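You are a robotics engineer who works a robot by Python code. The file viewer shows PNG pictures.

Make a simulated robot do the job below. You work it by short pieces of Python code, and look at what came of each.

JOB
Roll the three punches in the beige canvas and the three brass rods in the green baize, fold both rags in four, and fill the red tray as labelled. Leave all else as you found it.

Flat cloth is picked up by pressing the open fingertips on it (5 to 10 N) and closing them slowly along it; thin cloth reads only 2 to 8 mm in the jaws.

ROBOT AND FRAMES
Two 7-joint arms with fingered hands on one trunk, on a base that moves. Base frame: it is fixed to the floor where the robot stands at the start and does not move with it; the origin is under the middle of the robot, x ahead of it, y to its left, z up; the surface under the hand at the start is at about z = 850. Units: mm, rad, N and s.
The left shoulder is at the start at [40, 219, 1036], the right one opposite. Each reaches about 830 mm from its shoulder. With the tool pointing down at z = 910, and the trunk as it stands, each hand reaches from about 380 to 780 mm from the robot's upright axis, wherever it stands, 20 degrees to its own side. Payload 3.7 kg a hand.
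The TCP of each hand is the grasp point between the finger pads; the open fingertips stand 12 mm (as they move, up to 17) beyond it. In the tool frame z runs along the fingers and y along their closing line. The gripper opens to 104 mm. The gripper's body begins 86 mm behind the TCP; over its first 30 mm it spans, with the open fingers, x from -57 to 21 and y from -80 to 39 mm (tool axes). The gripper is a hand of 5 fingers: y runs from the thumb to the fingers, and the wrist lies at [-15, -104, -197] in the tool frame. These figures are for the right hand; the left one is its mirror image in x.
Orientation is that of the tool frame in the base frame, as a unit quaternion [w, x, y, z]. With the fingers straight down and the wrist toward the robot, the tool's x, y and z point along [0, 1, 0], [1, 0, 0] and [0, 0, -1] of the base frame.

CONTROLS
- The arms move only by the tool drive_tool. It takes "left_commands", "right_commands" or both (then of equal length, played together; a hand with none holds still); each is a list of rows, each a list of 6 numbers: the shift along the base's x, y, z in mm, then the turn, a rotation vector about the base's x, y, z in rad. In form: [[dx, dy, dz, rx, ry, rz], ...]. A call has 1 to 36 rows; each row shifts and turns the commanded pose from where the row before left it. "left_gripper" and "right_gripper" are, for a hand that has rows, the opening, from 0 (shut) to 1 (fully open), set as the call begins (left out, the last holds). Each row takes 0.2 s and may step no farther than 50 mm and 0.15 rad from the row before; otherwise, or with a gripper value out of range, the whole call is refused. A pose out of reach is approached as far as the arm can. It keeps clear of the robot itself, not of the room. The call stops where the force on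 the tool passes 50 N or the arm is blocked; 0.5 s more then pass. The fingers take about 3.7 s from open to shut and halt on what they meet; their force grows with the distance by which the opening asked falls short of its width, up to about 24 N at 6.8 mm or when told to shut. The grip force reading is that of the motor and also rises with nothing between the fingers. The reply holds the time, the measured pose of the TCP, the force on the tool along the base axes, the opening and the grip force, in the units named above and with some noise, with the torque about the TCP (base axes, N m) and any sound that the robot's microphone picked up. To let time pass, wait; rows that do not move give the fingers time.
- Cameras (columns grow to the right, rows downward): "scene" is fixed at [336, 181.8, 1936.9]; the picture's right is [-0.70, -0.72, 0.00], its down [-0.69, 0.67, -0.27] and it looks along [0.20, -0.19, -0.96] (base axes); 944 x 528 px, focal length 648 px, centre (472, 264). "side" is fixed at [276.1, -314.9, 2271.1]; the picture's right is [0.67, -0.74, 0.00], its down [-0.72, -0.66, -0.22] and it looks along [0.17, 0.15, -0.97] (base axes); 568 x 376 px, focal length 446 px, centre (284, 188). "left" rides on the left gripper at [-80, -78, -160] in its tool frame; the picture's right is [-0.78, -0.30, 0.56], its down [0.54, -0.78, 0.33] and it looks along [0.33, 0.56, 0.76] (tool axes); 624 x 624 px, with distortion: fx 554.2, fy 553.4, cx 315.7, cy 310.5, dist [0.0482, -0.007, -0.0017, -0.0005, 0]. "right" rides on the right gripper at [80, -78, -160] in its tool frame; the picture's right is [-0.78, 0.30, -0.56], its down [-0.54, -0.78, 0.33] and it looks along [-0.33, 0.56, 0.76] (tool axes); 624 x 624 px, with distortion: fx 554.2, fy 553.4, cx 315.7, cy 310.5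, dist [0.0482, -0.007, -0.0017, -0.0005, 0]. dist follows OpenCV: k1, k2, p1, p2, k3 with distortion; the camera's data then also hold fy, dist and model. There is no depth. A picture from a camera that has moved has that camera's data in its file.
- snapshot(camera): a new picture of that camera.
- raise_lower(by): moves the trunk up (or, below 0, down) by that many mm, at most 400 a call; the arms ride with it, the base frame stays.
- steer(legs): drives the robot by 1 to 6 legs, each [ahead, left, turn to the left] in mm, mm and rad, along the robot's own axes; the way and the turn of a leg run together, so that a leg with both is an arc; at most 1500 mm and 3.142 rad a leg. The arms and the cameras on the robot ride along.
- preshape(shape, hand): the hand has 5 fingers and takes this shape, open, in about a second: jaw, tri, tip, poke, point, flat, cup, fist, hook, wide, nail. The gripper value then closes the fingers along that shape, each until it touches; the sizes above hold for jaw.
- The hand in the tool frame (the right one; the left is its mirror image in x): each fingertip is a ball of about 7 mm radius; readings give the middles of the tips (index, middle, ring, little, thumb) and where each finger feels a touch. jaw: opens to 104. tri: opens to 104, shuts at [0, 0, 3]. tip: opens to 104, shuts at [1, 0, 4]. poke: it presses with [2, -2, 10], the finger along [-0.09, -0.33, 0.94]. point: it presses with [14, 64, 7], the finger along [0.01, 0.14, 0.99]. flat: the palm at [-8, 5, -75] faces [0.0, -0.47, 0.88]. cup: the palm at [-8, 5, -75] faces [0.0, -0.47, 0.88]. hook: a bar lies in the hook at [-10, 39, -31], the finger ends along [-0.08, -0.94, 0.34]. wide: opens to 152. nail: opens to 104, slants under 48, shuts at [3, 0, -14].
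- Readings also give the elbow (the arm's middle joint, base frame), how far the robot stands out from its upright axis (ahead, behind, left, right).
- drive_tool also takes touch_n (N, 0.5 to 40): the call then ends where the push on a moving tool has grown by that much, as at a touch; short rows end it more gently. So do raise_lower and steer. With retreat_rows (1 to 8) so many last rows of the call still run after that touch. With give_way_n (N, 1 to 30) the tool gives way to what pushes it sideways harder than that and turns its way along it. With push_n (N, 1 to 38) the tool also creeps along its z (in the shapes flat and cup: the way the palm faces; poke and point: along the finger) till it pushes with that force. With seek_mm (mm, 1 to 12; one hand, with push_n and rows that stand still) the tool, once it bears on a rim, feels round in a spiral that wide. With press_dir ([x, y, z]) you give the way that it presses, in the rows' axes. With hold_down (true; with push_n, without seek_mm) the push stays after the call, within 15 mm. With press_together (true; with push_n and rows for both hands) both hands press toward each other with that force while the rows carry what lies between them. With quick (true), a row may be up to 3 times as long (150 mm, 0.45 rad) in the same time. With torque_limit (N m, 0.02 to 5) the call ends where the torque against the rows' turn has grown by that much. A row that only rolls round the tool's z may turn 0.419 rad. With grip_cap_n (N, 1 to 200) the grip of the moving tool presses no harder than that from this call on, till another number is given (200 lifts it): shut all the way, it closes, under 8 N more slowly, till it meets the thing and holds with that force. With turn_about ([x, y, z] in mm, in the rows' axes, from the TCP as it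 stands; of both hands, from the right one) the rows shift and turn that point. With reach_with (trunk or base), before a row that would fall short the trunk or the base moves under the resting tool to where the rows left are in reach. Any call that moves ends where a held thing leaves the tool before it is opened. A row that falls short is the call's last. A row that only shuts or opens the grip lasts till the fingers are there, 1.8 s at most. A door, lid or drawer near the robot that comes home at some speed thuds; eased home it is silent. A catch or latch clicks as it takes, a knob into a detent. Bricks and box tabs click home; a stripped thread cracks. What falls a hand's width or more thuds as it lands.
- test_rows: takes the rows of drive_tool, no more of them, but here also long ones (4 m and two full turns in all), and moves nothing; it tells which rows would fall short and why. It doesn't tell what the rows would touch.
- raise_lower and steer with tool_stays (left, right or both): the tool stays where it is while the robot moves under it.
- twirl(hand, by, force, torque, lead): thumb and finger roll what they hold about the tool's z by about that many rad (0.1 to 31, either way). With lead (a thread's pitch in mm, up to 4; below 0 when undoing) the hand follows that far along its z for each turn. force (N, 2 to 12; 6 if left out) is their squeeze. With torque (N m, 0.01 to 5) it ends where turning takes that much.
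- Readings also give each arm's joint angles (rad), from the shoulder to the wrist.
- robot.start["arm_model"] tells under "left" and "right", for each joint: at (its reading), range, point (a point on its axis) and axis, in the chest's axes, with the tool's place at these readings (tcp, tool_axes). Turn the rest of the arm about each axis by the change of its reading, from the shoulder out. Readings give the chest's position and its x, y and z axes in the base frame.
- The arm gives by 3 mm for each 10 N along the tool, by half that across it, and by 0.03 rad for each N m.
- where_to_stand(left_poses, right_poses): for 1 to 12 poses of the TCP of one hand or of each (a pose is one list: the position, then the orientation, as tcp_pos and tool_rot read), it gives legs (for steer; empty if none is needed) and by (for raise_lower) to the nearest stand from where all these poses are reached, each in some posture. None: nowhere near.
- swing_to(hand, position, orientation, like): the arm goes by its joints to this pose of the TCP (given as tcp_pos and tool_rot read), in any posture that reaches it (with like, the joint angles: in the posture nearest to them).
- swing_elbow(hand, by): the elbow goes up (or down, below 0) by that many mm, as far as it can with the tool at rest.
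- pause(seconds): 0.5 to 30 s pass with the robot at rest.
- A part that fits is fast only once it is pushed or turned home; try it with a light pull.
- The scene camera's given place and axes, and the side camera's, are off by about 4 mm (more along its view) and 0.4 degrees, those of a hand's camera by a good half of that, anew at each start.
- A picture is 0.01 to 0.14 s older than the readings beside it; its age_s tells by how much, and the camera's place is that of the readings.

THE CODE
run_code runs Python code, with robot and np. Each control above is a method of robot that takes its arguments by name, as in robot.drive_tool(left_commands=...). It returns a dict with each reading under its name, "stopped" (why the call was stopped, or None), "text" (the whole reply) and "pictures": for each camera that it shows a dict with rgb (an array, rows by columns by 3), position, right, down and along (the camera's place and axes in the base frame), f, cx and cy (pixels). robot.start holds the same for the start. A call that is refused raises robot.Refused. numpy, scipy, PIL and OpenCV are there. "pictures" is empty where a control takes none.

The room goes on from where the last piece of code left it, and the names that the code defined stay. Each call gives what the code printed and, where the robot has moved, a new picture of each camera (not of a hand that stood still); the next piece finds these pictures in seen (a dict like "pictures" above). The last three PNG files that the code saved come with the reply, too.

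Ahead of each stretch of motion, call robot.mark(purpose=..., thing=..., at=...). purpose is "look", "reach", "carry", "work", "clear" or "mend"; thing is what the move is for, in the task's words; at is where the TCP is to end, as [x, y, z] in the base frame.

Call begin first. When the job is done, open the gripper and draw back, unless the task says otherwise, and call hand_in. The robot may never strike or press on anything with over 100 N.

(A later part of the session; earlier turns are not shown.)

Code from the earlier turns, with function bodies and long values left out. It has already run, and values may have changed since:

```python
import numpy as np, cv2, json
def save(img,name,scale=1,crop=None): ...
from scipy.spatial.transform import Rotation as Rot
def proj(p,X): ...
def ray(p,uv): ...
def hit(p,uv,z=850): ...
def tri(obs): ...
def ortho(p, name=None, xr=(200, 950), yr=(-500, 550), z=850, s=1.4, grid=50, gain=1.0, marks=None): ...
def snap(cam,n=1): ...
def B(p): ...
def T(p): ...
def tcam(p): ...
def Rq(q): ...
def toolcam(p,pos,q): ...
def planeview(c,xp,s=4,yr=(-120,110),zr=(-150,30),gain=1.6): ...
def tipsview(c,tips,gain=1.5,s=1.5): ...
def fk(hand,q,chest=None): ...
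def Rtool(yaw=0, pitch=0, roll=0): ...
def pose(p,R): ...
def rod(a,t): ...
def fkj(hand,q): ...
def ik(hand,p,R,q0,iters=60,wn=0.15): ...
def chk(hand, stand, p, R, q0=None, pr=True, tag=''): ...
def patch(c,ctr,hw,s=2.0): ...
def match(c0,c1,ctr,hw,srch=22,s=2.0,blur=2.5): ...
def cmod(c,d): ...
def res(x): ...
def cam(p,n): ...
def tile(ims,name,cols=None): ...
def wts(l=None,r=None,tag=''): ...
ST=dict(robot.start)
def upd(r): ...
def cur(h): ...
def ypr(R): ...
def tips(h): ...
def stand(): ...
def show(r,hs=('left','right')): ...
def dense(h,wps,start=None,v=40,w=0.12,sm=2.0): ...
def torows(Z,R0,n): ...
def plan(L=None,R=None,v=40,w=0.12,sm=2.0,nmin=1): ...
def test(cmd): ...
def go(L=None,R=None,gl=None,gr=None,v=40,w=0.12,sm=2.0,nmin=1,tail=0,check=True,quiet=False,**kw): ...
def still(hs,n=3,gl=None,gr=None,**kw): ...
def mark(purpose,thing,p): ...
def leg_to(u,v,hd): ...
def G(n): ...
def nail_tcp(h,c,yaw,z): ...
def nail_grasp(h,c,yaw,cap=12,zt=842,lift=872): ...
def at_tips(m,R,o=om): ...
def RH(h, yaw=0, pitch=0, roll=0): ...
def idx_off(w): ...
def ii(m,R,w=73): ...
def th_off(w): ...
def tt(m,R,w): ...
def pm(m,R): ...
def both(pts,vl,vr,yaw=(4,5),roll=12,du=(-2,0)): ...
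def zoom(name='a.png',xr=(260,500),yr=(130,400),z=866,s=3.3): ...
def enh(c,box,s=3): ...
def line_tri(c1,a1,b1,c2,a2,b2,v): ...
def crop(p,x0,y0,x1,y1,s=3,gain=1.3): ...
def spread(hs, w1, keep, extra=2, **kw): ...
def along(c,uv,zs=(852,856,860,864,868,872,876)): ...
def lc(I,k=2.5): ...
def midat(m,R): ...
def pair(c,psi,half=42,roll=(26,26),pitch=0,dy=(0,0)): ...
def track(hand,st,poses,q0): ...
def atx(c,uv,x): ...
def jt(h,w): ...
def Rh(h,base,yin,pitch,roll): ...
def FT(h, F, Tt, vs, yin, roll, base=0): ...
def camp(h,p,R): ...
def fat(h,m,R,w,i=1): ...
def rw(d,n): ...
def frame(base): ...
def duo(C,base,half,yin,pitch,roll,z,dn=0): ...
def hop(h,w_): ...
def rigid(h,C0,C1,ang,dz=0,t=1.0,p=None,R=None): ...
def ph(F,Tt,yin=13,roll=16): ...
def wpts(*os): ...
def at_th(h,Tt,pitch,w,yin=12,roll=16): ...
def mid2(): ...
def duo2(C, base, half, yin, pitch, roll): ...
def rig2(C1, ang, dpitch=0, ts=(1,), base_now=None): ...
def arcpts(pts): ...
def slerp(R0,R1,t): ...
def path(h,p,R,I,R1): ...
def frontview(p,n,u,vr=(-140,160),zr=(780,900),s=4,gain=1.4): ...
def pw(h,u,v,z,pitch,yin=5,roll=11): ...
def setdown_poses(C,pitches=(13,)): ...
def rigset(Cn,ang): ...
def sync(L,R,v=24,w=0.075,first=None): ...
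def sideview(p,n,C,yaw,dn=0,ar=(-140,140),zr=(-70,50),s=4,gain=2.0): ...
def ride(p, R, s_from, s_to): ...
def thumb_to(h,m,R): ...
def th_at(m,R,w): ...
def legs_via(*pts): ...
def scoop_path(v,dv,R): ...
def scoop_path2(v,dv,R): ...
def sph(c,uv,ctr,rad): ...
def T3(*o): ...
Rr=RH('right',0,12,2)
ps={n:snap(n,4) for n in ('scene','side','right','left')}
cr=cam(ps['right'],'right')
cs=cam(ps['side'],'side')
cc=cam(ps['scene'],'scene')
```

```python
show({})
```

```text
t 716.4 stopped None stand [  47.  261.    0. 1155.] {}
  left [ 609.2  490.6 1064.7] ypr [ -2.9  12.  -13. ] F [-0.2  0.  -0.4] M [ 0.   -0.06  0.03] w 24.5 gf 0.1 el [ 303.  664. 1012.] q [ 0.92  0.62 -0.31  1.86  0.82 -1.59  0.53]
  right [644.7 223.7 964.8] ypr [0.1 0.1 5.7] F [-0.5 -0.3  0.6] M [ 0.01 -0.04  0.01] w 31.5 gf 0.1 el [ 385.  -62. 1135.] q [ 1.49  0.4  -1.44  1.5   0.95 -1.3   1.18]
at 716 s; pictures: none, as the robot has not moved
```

```python
def prev(L=None,R=None,v=40,w=0.12,sm=2.0,step=10):
    out={}
    for h,x in (('left',L),('right',R)):
        if x is None: 
            out[h]=[cur(h)]; continue
        Z,R0=dense(h,x,v=v,w=w,sm=sm)
        n=8; idx=np.linspace(0,len(Z)-1,n).astype(int)
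        out[h]=[(Z[i,:3],Rot.from_rotvec(Z[i,3:]).as_matrix()@R0) for i in idx]
        tr=track(h,stand(),out[h],np.array(ST[h+'_joint angles']))
        print(h,'err',np.round(max(t[0] for t in tr),1),'margin',np.round(min(t[1] for t in tr),2),'elbows',[tuple(np.round(t[2]).astype(int)) for t in tr[::2]+tr[-1:]])
    n=max(len(x) for x in out.values())
    g=lambda h,i: out[h][min(i,len(out[h])-1)]
    print('cam dist',[int(np.linalg.norm(camp('left',*g('left',i))-camp('right',*g('right',i)))) for i in range(n)])
    print('tcp dist',[int(np.linalg.norm(g('left',i)[0]-g('right',i)[0])) for i in range(n)])
Lw=[pw('left',645,400,985,8,30,8),pw('left',660,345,935,5,49,5)]
Rw=[pw('right',680,185,962,5,25,14)]
prev(Lw,Rw)
```

```text
left err 0.0 margin 0.58 elbows [(np.int64(288), np.int64(703), np.int64(1051)), (np.int64(297), np.int64(704), np.int64(1073)), (np.int64(332), np.int64(664), np.int64(1072)), (np.int64(359), np.int64(618), np.int64(1068)), (np.int64(364), np.int64(607), np.int64(1068))]
right err 0.0 margin 0.72 elbows [(np.int64(389), np.int64(-62), np.int64(1138)), (np.int64(385), np.int64(-74), np.int64(1133)), (np.int64(375), np.int64(-92), np.int64(1117)), (np.int64(371), np.int64(-97), np.int64(1103)), (np.int64(370), np.int64(-96), np.int64(1099))]
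cam dist [201, 196, 184, 178, 179, 185, 189, 191]
tcp dist [287, 277, 251, 224, 199, 180, 164, 158]
at 716 s; pictures: none, as the robot has not moved
```

```python
mark('mend','purple rag: reach for the turned-in corner',(662,342,937))
Lw=[pw('left',640,410,990,8,14,8),pw('left',660,345,935,5,49,5)]
r=go(L=Lw,R=Rw,gl=30/104,v=32,w=0.11)
ps={n:snap(n,4) for n in ('scene','side','right','left')}
tile([crop(ps['left'],150,200,624,624,s=2.0,gain=1.7),crop(ps['right'],0,200,400,624,s=2.0,gain=1.7)],'a.png',2)
```

```text
t 719.8 stopped None stand [  47.  261.    0. 1156.] {"left joints allow a turn about the tool's z of": [0.698, -2.443], "right joints allow a turn about the tool's z of": [1.92, -1.047]}
  left [663.4 340.6 938.5] ypr [-48.8   4.9  -4.9] F [-0.   0.3  0.2] M [-0.01  0.01  0.  ] w 31.1 gf 0.1 el [ 357.  565. 1014.] q [ 1.04  0.29 -0.6   1.23  1.06 -1.35 -0.31]
  right [684.6 187.9 964.9] ypr [24.6  5.  14.5] F [-0.7 -0.3  1. ] M [-0.05 -0.04 -0.02] w 31.5 gf 0.0 el [ 367.  -97. 1112.] q [ 1.4   0.53 -1.3   1.28  1.37 -0.92  0.37]
at 720 s; pictures: scene, right, left, side, a.png
```

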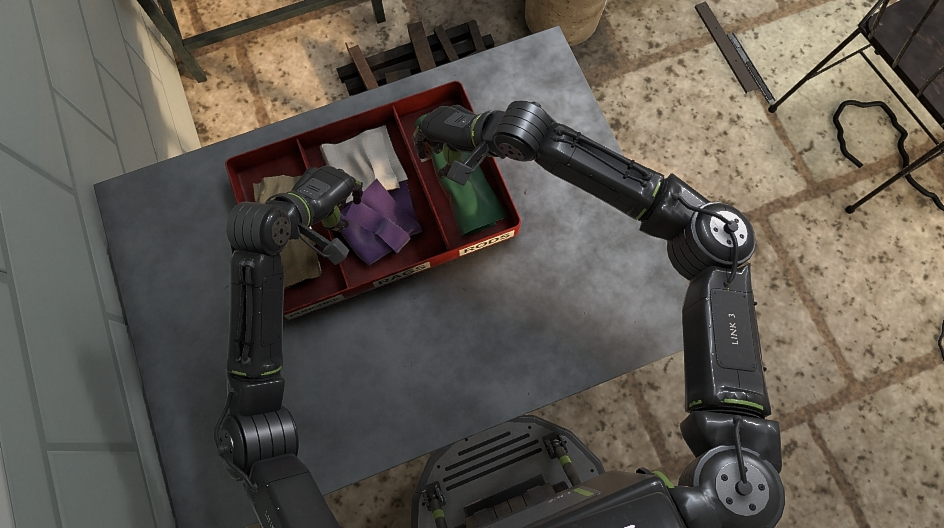

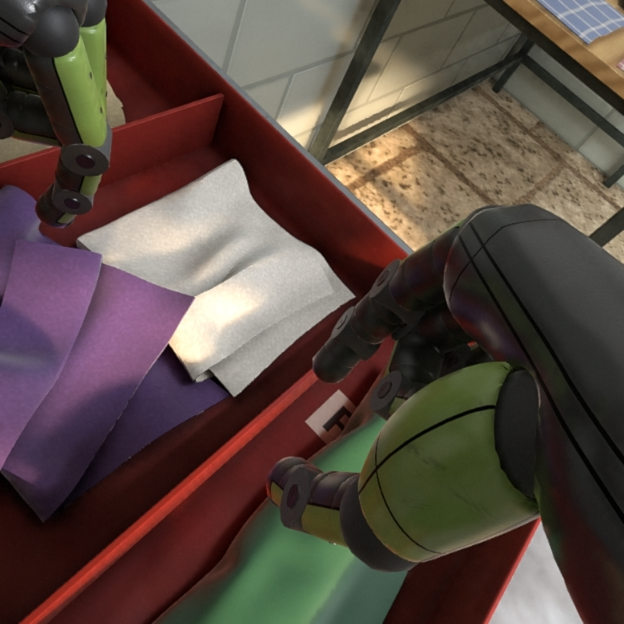

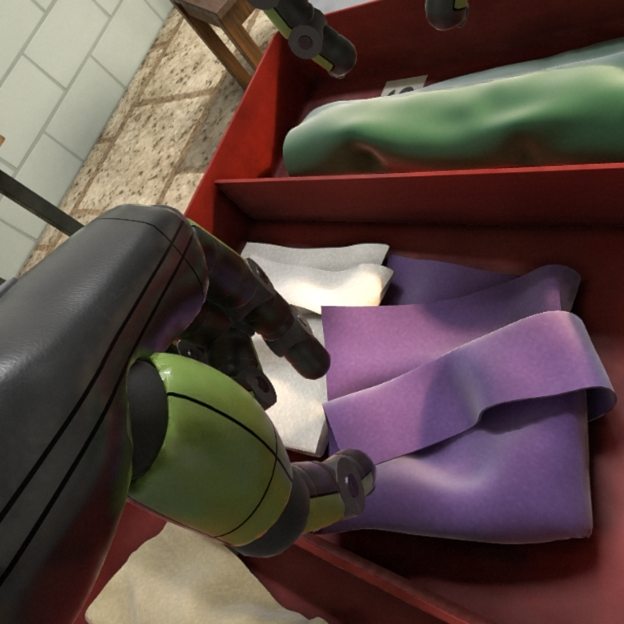

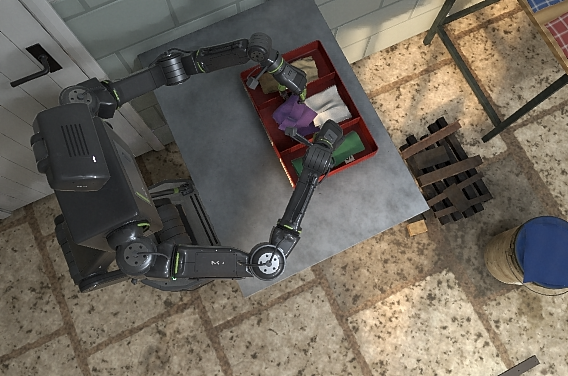

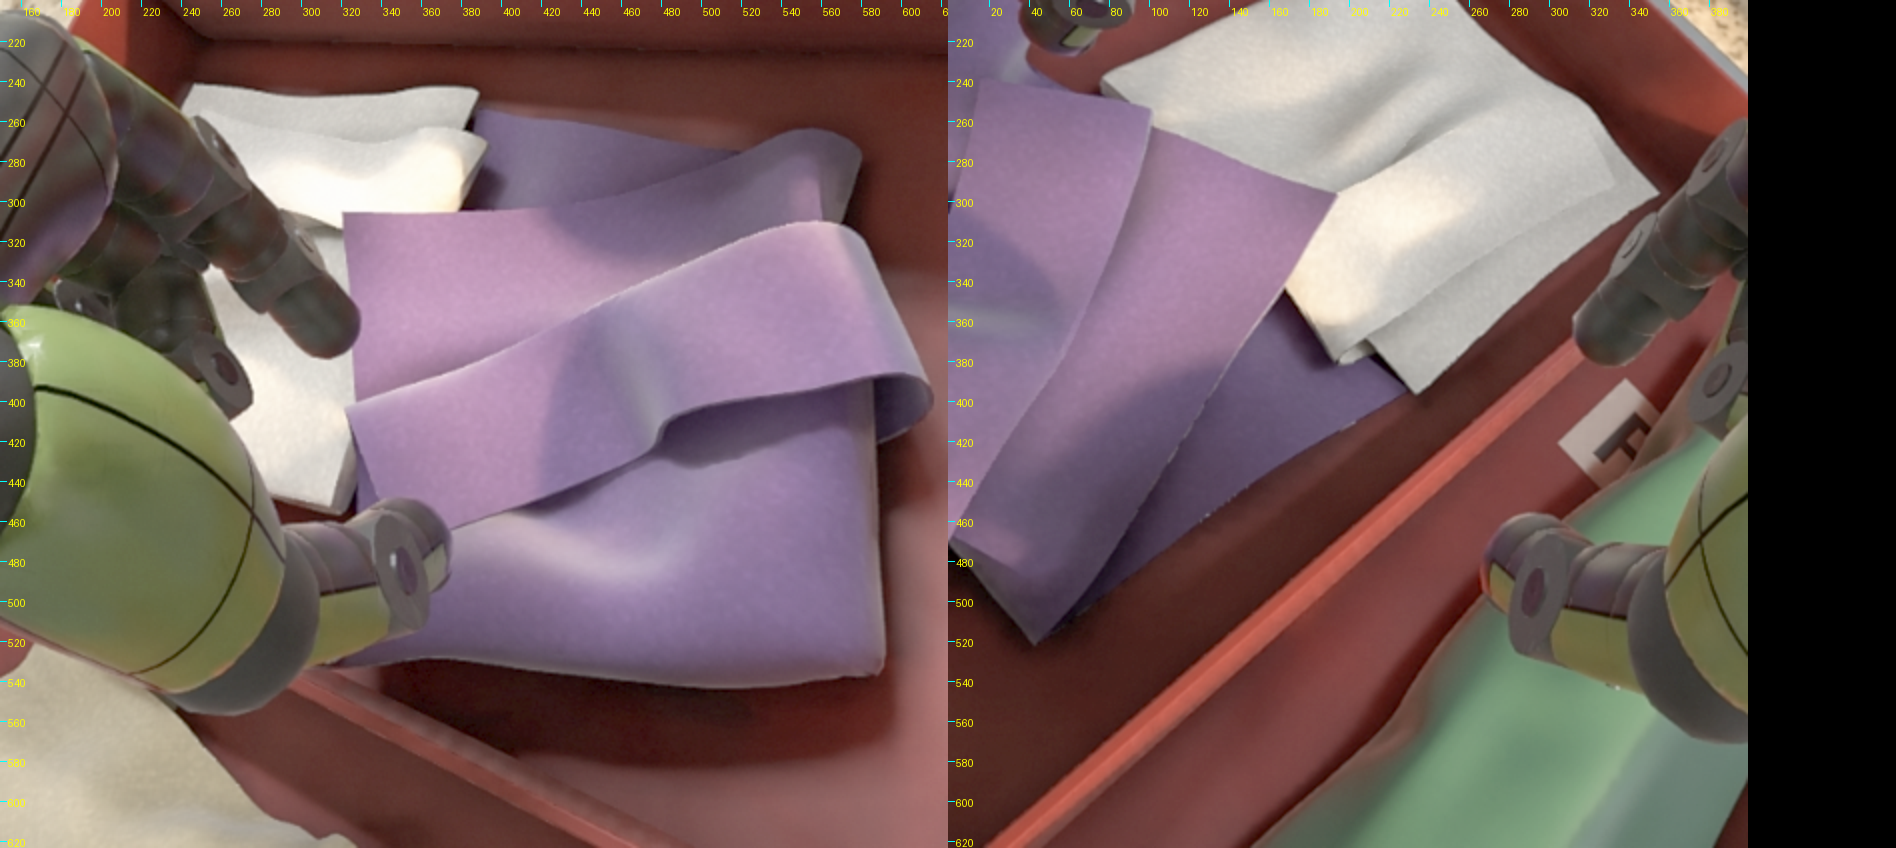

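```python
cr0=cr
cr=cam(ps['right'],'right'); cs=cam(ps['side'],'side'); cc=cam(ps['scene'],'scene'); cl=cam(ps['left'],'left')
print('M',T3((cl,(321,305)),(cr,(194,295)),(cr0,(203,256))))
print('hinge end',T3((cl,(322,403)),(cr,(101,253)),(cr0,(94,237))))
print('kink top',T3((cl,(484,407)),(cr0,(28,386))))
print('kink bot',T3((cl,(474,426)),(cr0,(27,368))))
print('edge 540',[T3((cl,(540,394)),(cr0,(x,y))) for x,y in ((22,420),(18,445),(15,470))])
print('loop',[T3((cl,(x,y)),(cr0,(7,509))) for x,y in ((616,397),(606,387),(610,410))])
print('A',T3((cr,(17,237)),(cr0,(3,246))), T3((cr,(17,237)),(cc,(345.5,216))))
print('white corner',T3((cl,(319,456)),(cr,(76,238))))
tile([ortho(c,None,xr=(560,770),yr=(200,410),z=872,s=3.1,grid=20,gain=1.7) for c in (cc,cl,cr)],'a.png',3)
```

```text
M (array([734., 277., 879.]), [array([-5.1, -1.7]), array([-1. ,  3.2]), array([-2.4,  1.4])])
hinge end (array([714., 327., 875.]), [array([-4.5, -1.9]), array([-0.6,  2.8]), array([-2.9,  0.9])])
kink top (array([636., 311., 873.]), [array([-3.3, -0.2]), array([-1.,  3.])])
kink bot (array([645., 317., 858.]), [array([-7.2, -0.8]), array([-2.5,  6.5])])
edge 540 [(array([616., 304., 884.]), [array([-13.6,  -1.8]), array([-5.7, 11.9])]), (array([614., 301., 876.]), [array([-0.2, -0. ]), array([0. , 0.2])]), (array([610., 299., 872.]), [array([12.9, -0.9]), array([  3. , -12.2])])]
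loop [(array([592., 292., 859.]), [array([-3.7, -0.2]), array([-1.3,  3.3])]), (array([593., 292., 870.]), [array([1.1, 0. ]), array([ 0.5, -1. ])]), (array([595., 292., 842.]), [array([-0.4, -0. ]), array([-0.1,  0.4])])]
A (array([685., 352., 881.]), [array([-0.2,  0.2]), array([ 0.2, -0.3])]) (array([685., 352., 881.]), [array([ 0.2, -0.2]), array([0. , 0.1])])
white corner (array([716., 351., 859.]), [array([-5.1, -0.7]), array([-2.7,  3.6])])
at 720 s; pictures: a.png
```

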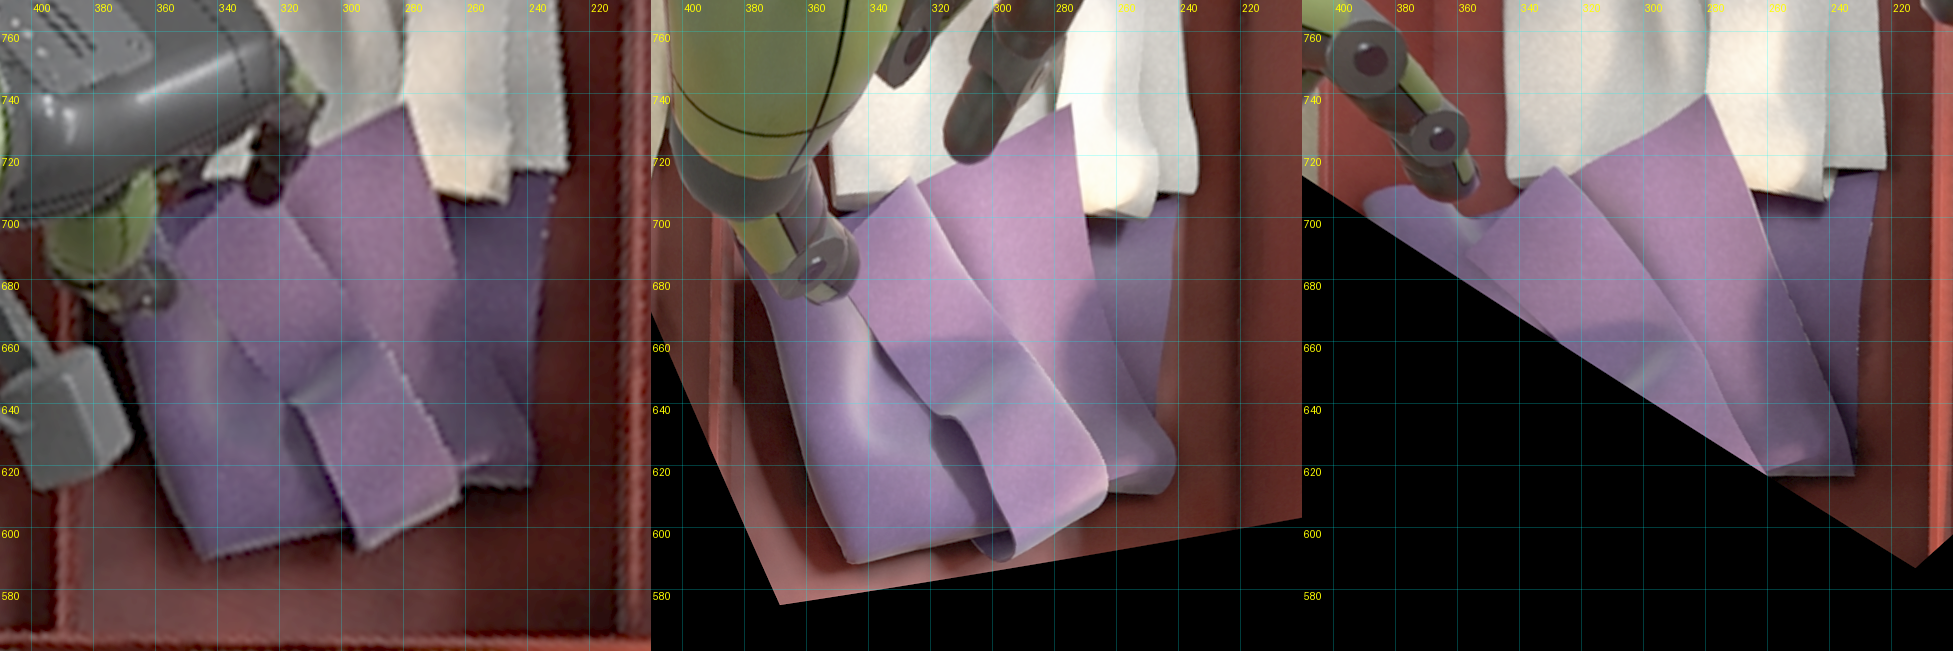

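```python
RL=RH('left',55,22,3)
Lw=[th_at((617,323,900),RL,24),th_at((619,320,871),RL,24)+(12,)]
prev(Lw,None)
mark('mend','purple rag: pinch the turned-in edge',tuple(Lw[-1][0]))
r=go(L=Lw,gl=24/104,v=22,w=0.1,touch_n=4)
print(tips('left').round(1))
ps={n:snap(n,3) for n in ('right','left')}
tile([crop(ps['left'],200,260,624,624,s=2.2,gain=1.7),crop(ps['right'],0,200,300,560,s=2.2,gain=1.7)],'a.png',2)
```

```text
left err 0.0 margin 0.72 elbows [(np.int64(360), np.int64(575), np.int64(1026)), (np.int64(344), np.int64(600), np.int64(1013)), (np.int64(313), np.int64(615), np.int64(978)), (np.int64(307), np.int64(611), np.int64(969)), (np.int64(307), np.int64(611), np.int64(968))]
cam dist [188, 191, 203, 222, 236, 242, 246, 247]
tcp dist [156, 154, 149, 145, 146, 149, 153, 154]
t 723.7 stopped None stand [  47.  261.    0. 1156.] {"left joints allow a turn about the tool's z of": [1.396, -2.269]}
  left [629.1 305.2 880.7] ypr [-55.2  21.8  -3. ] F [-0.4 -0.3 -0.1] M [ 0.03 -0.05  0.08] w 22.0 gf 0.0 el [296. 576. 938.] q [ 0.71  0.33 -0.52  1.45  1.15 -1.04 -0.53]
[[639.7 289.8 883.9]
 [625.9 328.8 922.9]
 [636.3 343.3 926.9]
 [645.3 352.6 933.5]
 [618.9 319.6 870.5]]
at 724 s; pictures: scene, left, side, a.png
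```

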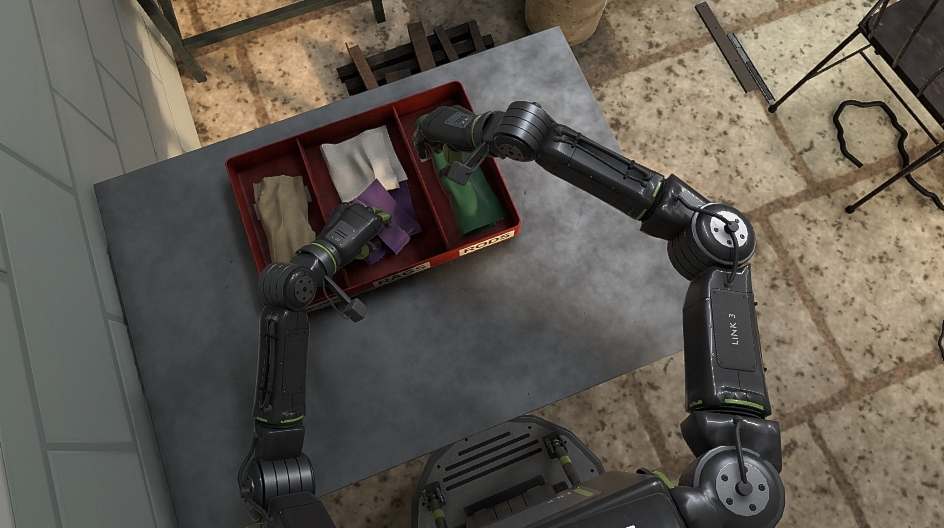

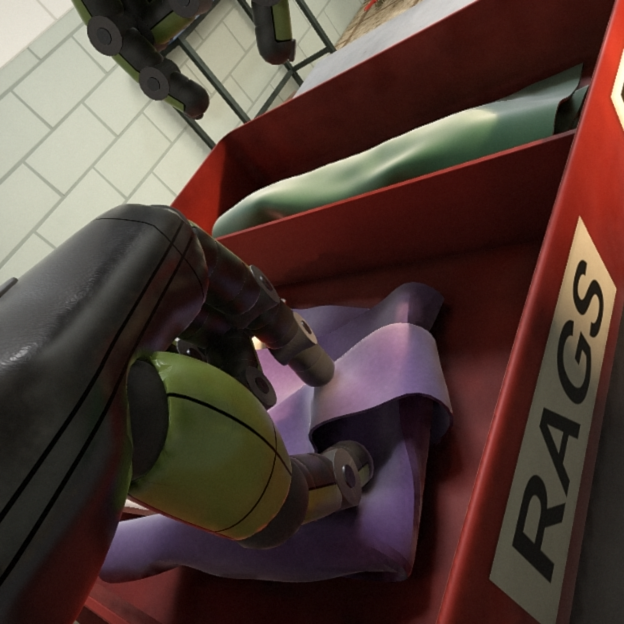

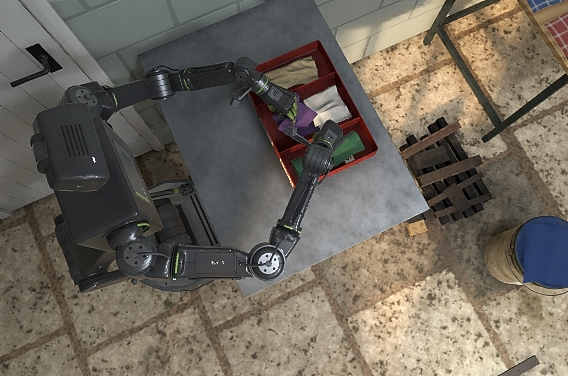

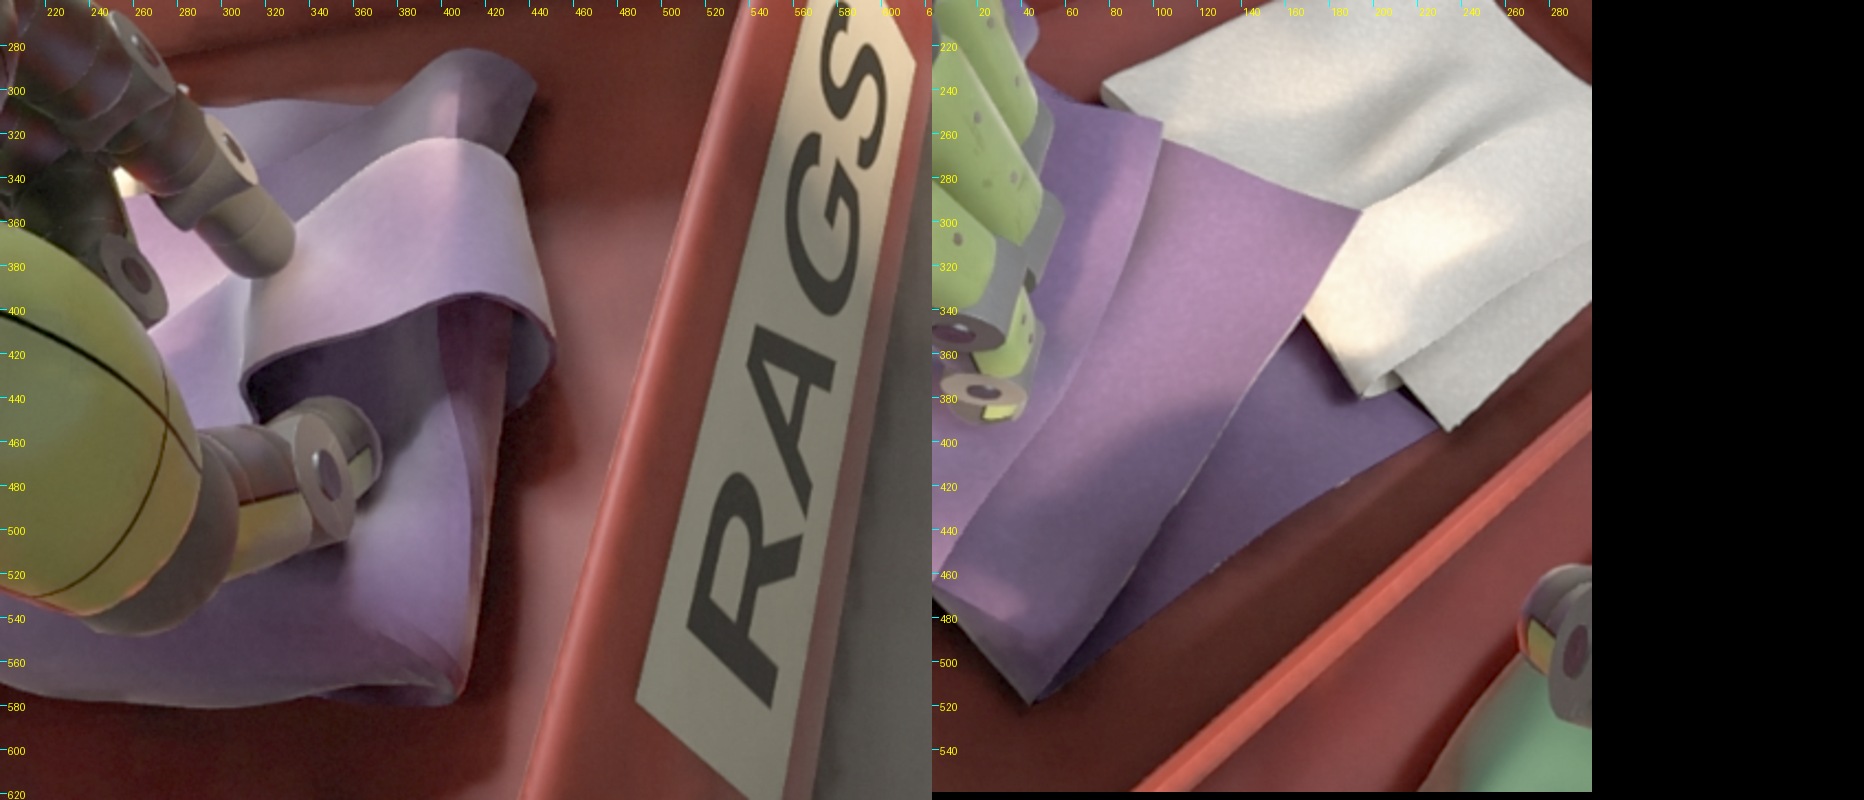

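```python
r=go(L=[th_at((626,307.5,870.5),RL,22)+(6,)],v=6,sm=1.0,quiet=True)
p1=snap('left',2)
r=go(L=[(cur('left')[0]+np.array([0.5,-1,-3]),RL,-4)],gl=0,tail=2,sm=1.0)
print(tips('left').round(1))
ps={n:snap(n,3) for n in ('right','left')}
tile([crop(p1,200,260,560,624,s=2.4,gain=1.7),crop(ps['left'],200,260,560,624,s=2.4,gain=1.7)],'a.png',2)
```

```text
t 727.5 stopped None stand [  47.  261.    0. 1156.] {'left_mean force': [-0.4, 0.18, 0.02], 'right_mean force': [-0.46, -0.22, 0.46], "left joints allow a turn about the tool's z of": [1.222, -2.094]}
  left [636.6 293.6 877.1] ypr [-54.8  21.8  -3.1] F [-0.6 -0.2 -0.2] M [-0.01 -0.07  0.09] w 0.0 gf 11.6 el [301. 567. 939.] q [ 0.73  0.3  -0.54  1.41  1.13 -1.02 -0.54]
[[637.4 287.6 875.3]
 [633.1 320.1 930.4]
 [643.6 332.8 934.3]
 [652.3 341.4 937.7]
 [632.1 298.8 870.5]]
at 728 s; pictures: scene, left, side, a.png
```

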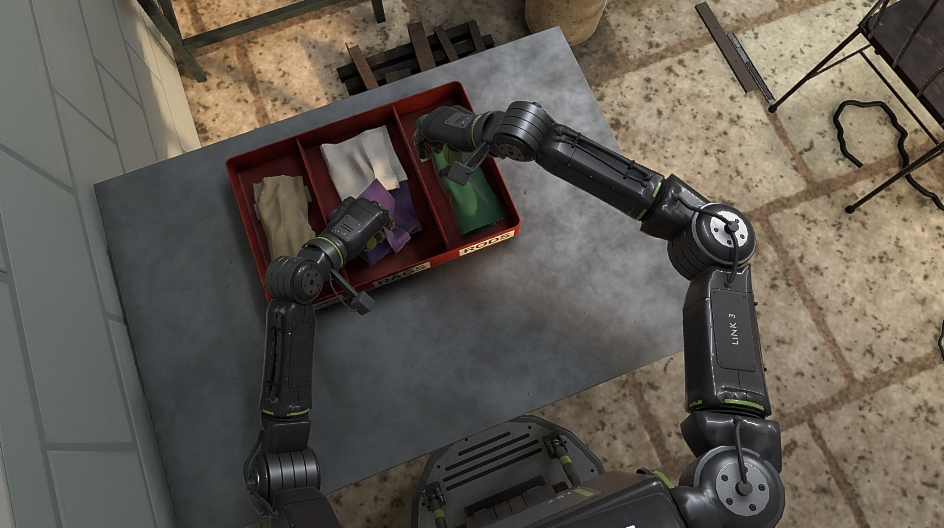

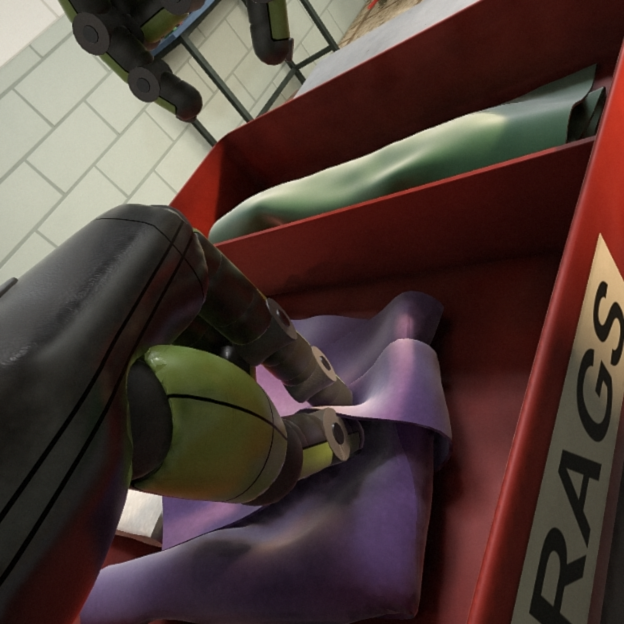

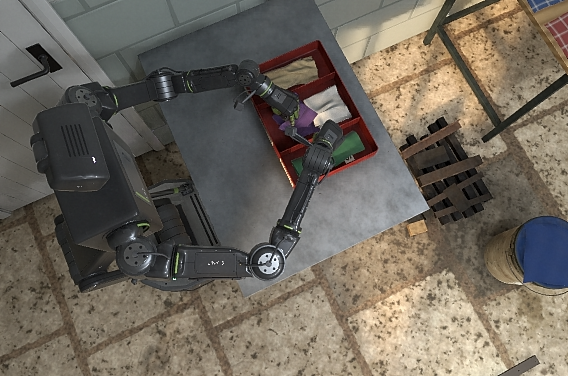

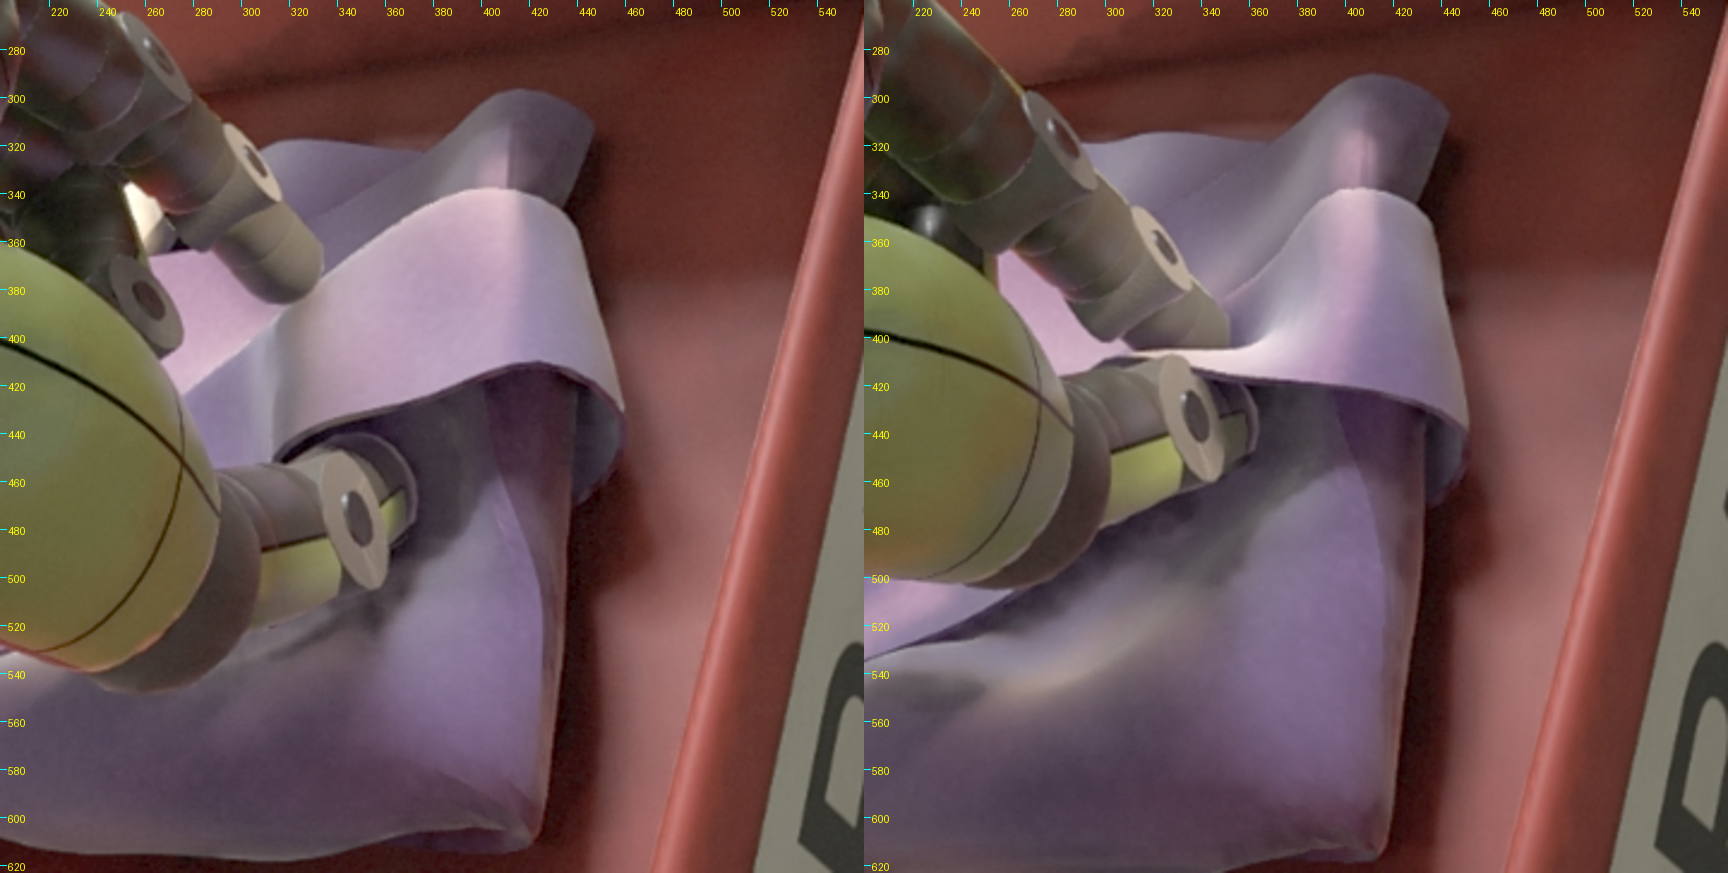

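```python
def pc(h,u,v,z,pitch,yin,roll):
    R=RH(h,yin,pitch,roll); return (np.array([u,v,z],float)-R@np.array([0,-1.5,3.5]),R)
Lw=[pc('left',637,287,897,18,55,3),pc('left',645,266,906,12,55,3),pc('left',648,246,898,8,55,3)]
prev(Lw,None)
mark('mend','purple rag: turn the folded-in edge outward',(648,246,900))
r=go(L=Lw,v=10,sm=1.5)
ps={n:snap(n,3) for n in ('right','left','scene','side')}
tile([crop(ps['left'],200,260,624,624,s=2.2,gain=1.7),crop(ps['right'],0,150,360,560,s=2.0,gain=1.7)],'a.png',2)
tile([ortho(cam(ps[n],n),None,xr=(560,770),yr=(200,410),z=872,s=3.1,grid=20,gain=1.7) for n in ('scene','side')],'b.png',2)
```

```text
left err 0.0 margin 0.65 elbows [(np.int64(305), np.int64(570), np.int64(943)), (np.int64(317), np.int64(575), np.int64(959)), (np.int64(345), np.int64(562), np.int64(991)), (np.int64(365), np.int64(546), np.int64(1017)), (np.int64(368), np.int64(545), np.int64(1024))]
cam dist [236, 232, 220, 202, 175, 157, 144, 139]
tcp dist [145, 143, 135, 124, 109, 100, 94, 92]
t 730.2 stopped None stand [  47.  261.    0. 1156.] {"left joints allow a turn about the tool's z of": [0.698, -2.094]}
  left [648.8 245.4 901.8] ypr [-54.9   8.3  -3. ] F [-0.3  0.2 -0.2] M [-0.02 -0.04  0.03] w 0.0 gf 11.9 el [354. 516. 991.] q [ 0.97  0.14 -0.67  1.22  0.98 -1.21 -0.34]
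at 730 s; pictures: scene, left, side, a.png, b.png
```

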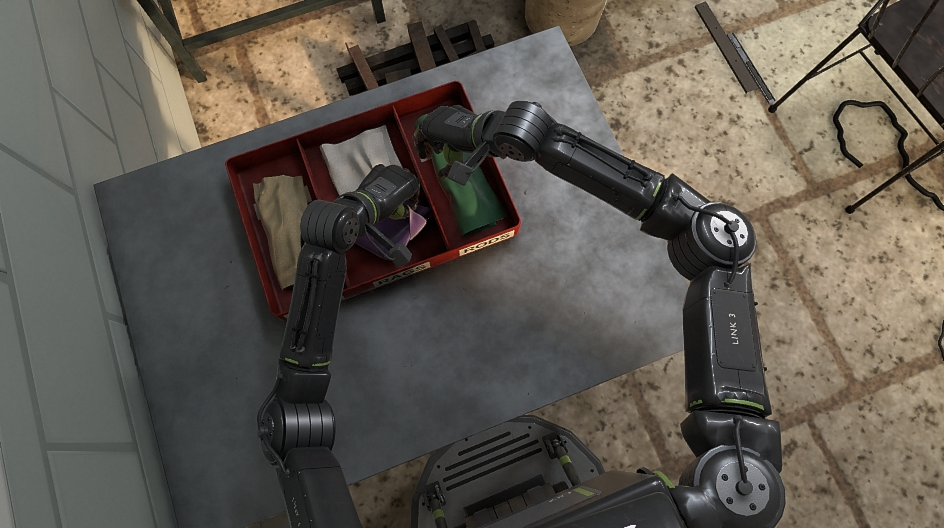

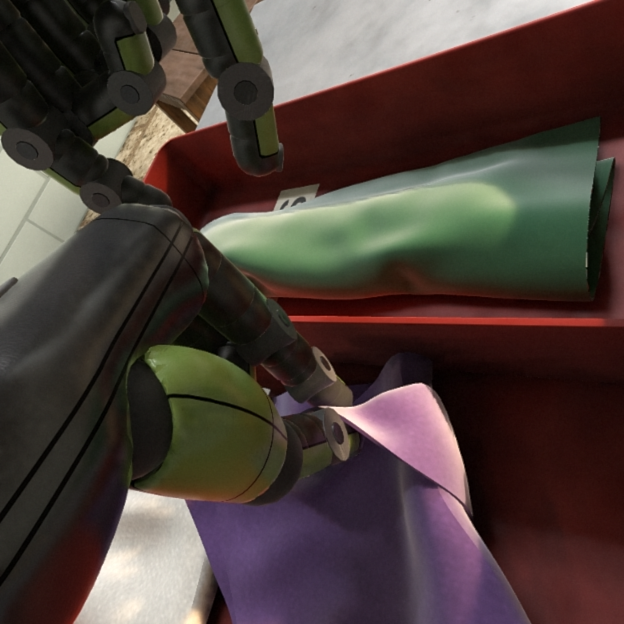

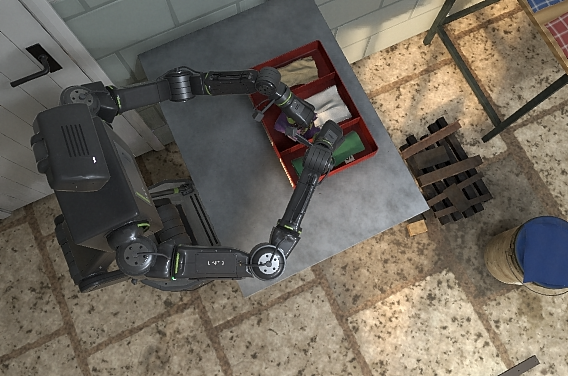

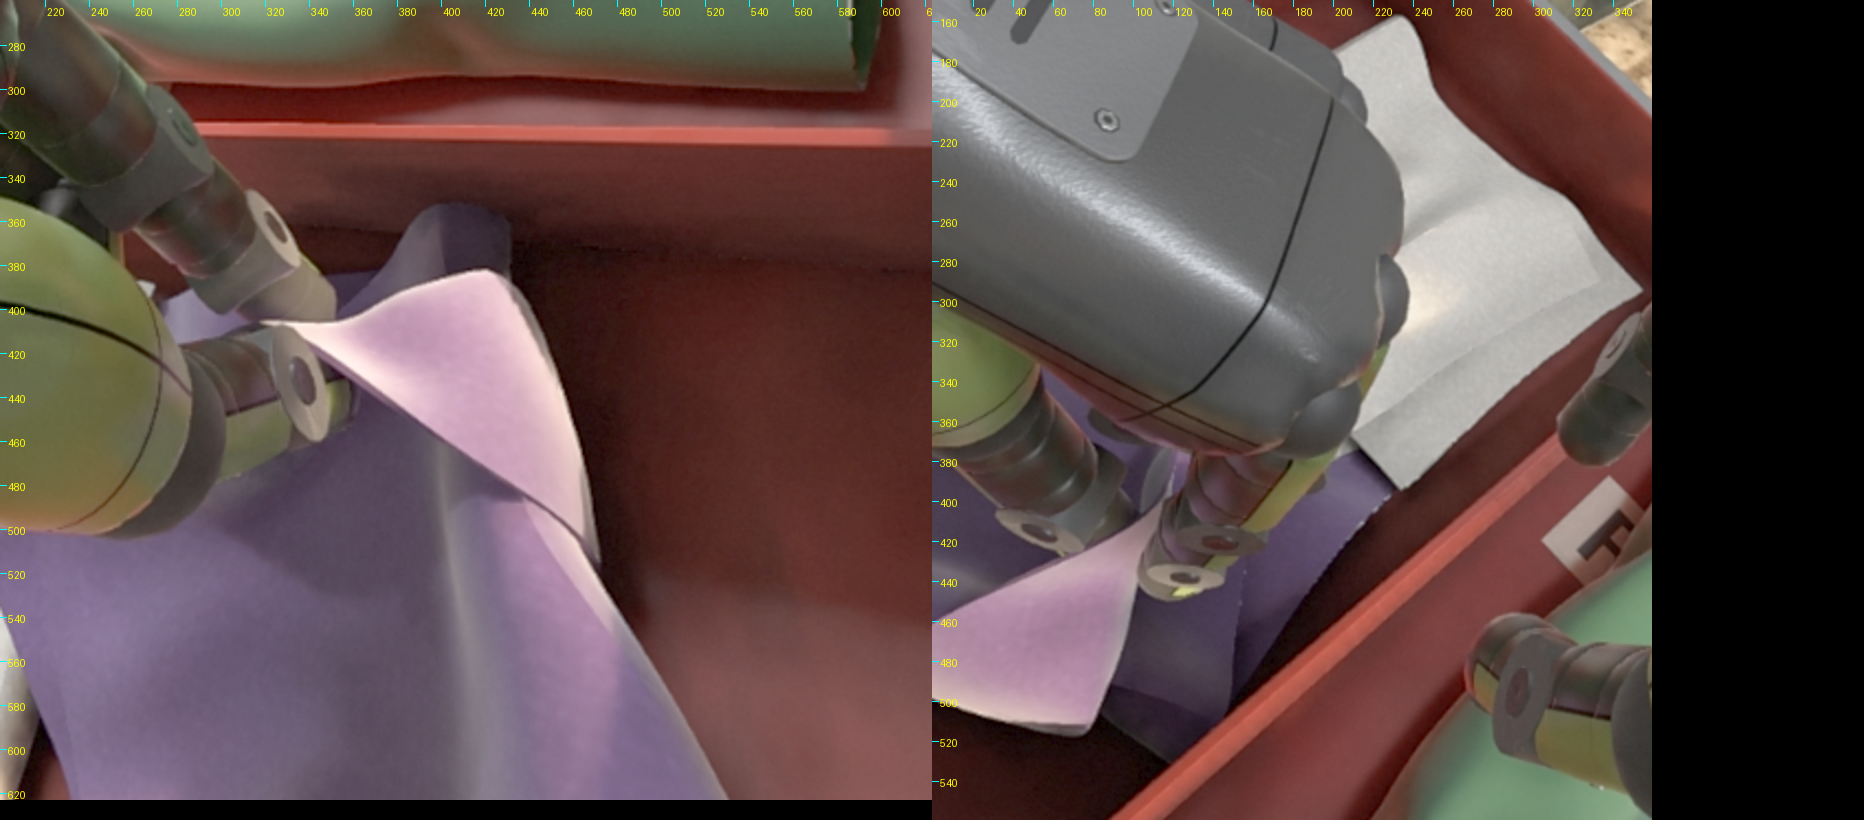

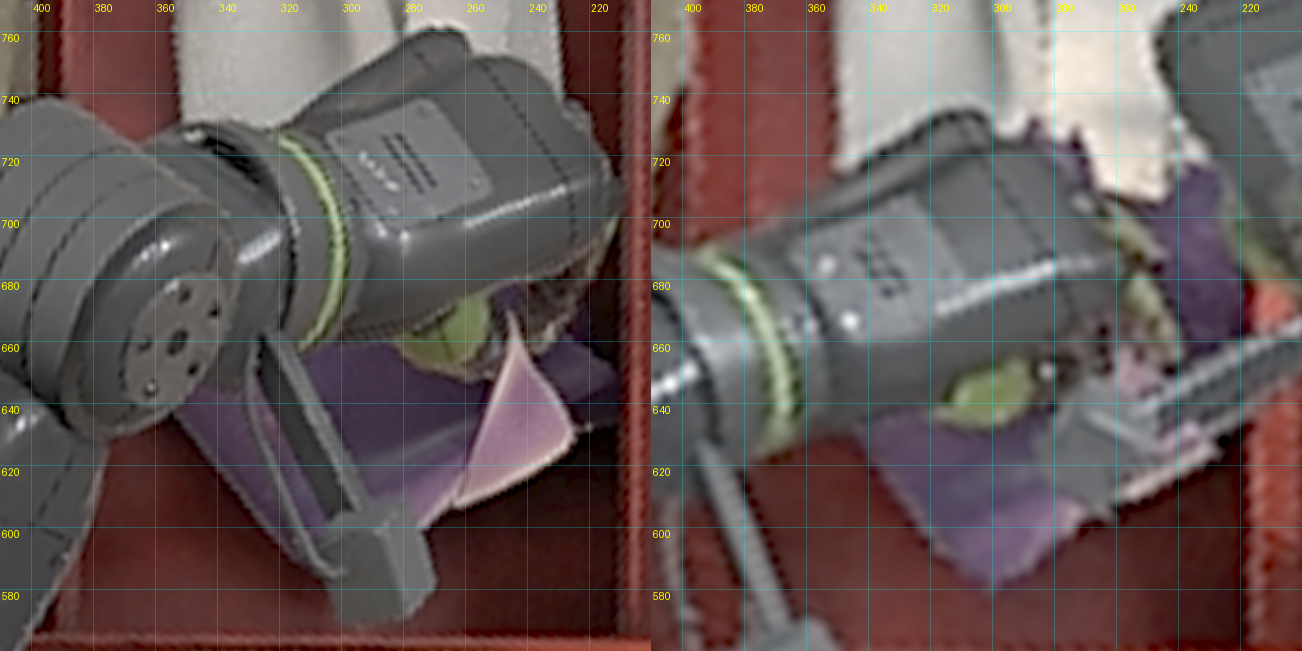

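```python
mark('mend','purple rag: set the turned-out edge down',(655,246,878))
r=go(L=[pc('left',655,246,876,5,55,3)],v=10,sm=1.5,quiet=True)
mark('mend','purple rag: let go and reach for the folded-side corner',(680,385,965))
r=go(L=[pc('left',654,248,878,5,55,3)+(-3,),pc('left',652,255,912,5,52,3)+(14,),pc('left',660,310,955,5,38,8),pc('left',680,385,965,5,25,12)],gl=22/104,v=28,sm=1.5)
ps={n:snap(n,3) for n in ('right','left','scene','side')}
tile([crop(ps['left'],200,200,624,624,s=2.1,gain=1.7),crop(ps['right'],0,150,360,560,s=2.1,gain=1.7)],'a.png',2)
tile([ortho(cam(ps[n],n),None,xr=(560,770),yr=(200,410),z=872,s=3.1,grid=20,gain=1.7) for n in ('scene','left','right')],'b.png',3)
```

```text
t 735.5 stopped None stand [  47.  261.    0. 1156.] {"left joints allow a turn about the tool's z of": [1.047, -1.92]}
  left [681.5 384.4 968.4] ypr [-25.    5.  -11.9] F [-0.4  0.2  0.1] M [ 0.   -0.05  0.02] w 24.8 gf 0.1 el [ 352.  581. 1013.] q [ 1.02  0.34 -0.5   1.32  0.9  -1.37  0.08]
at 736 s; pictures: scene, left, side, a.png, b.png
```

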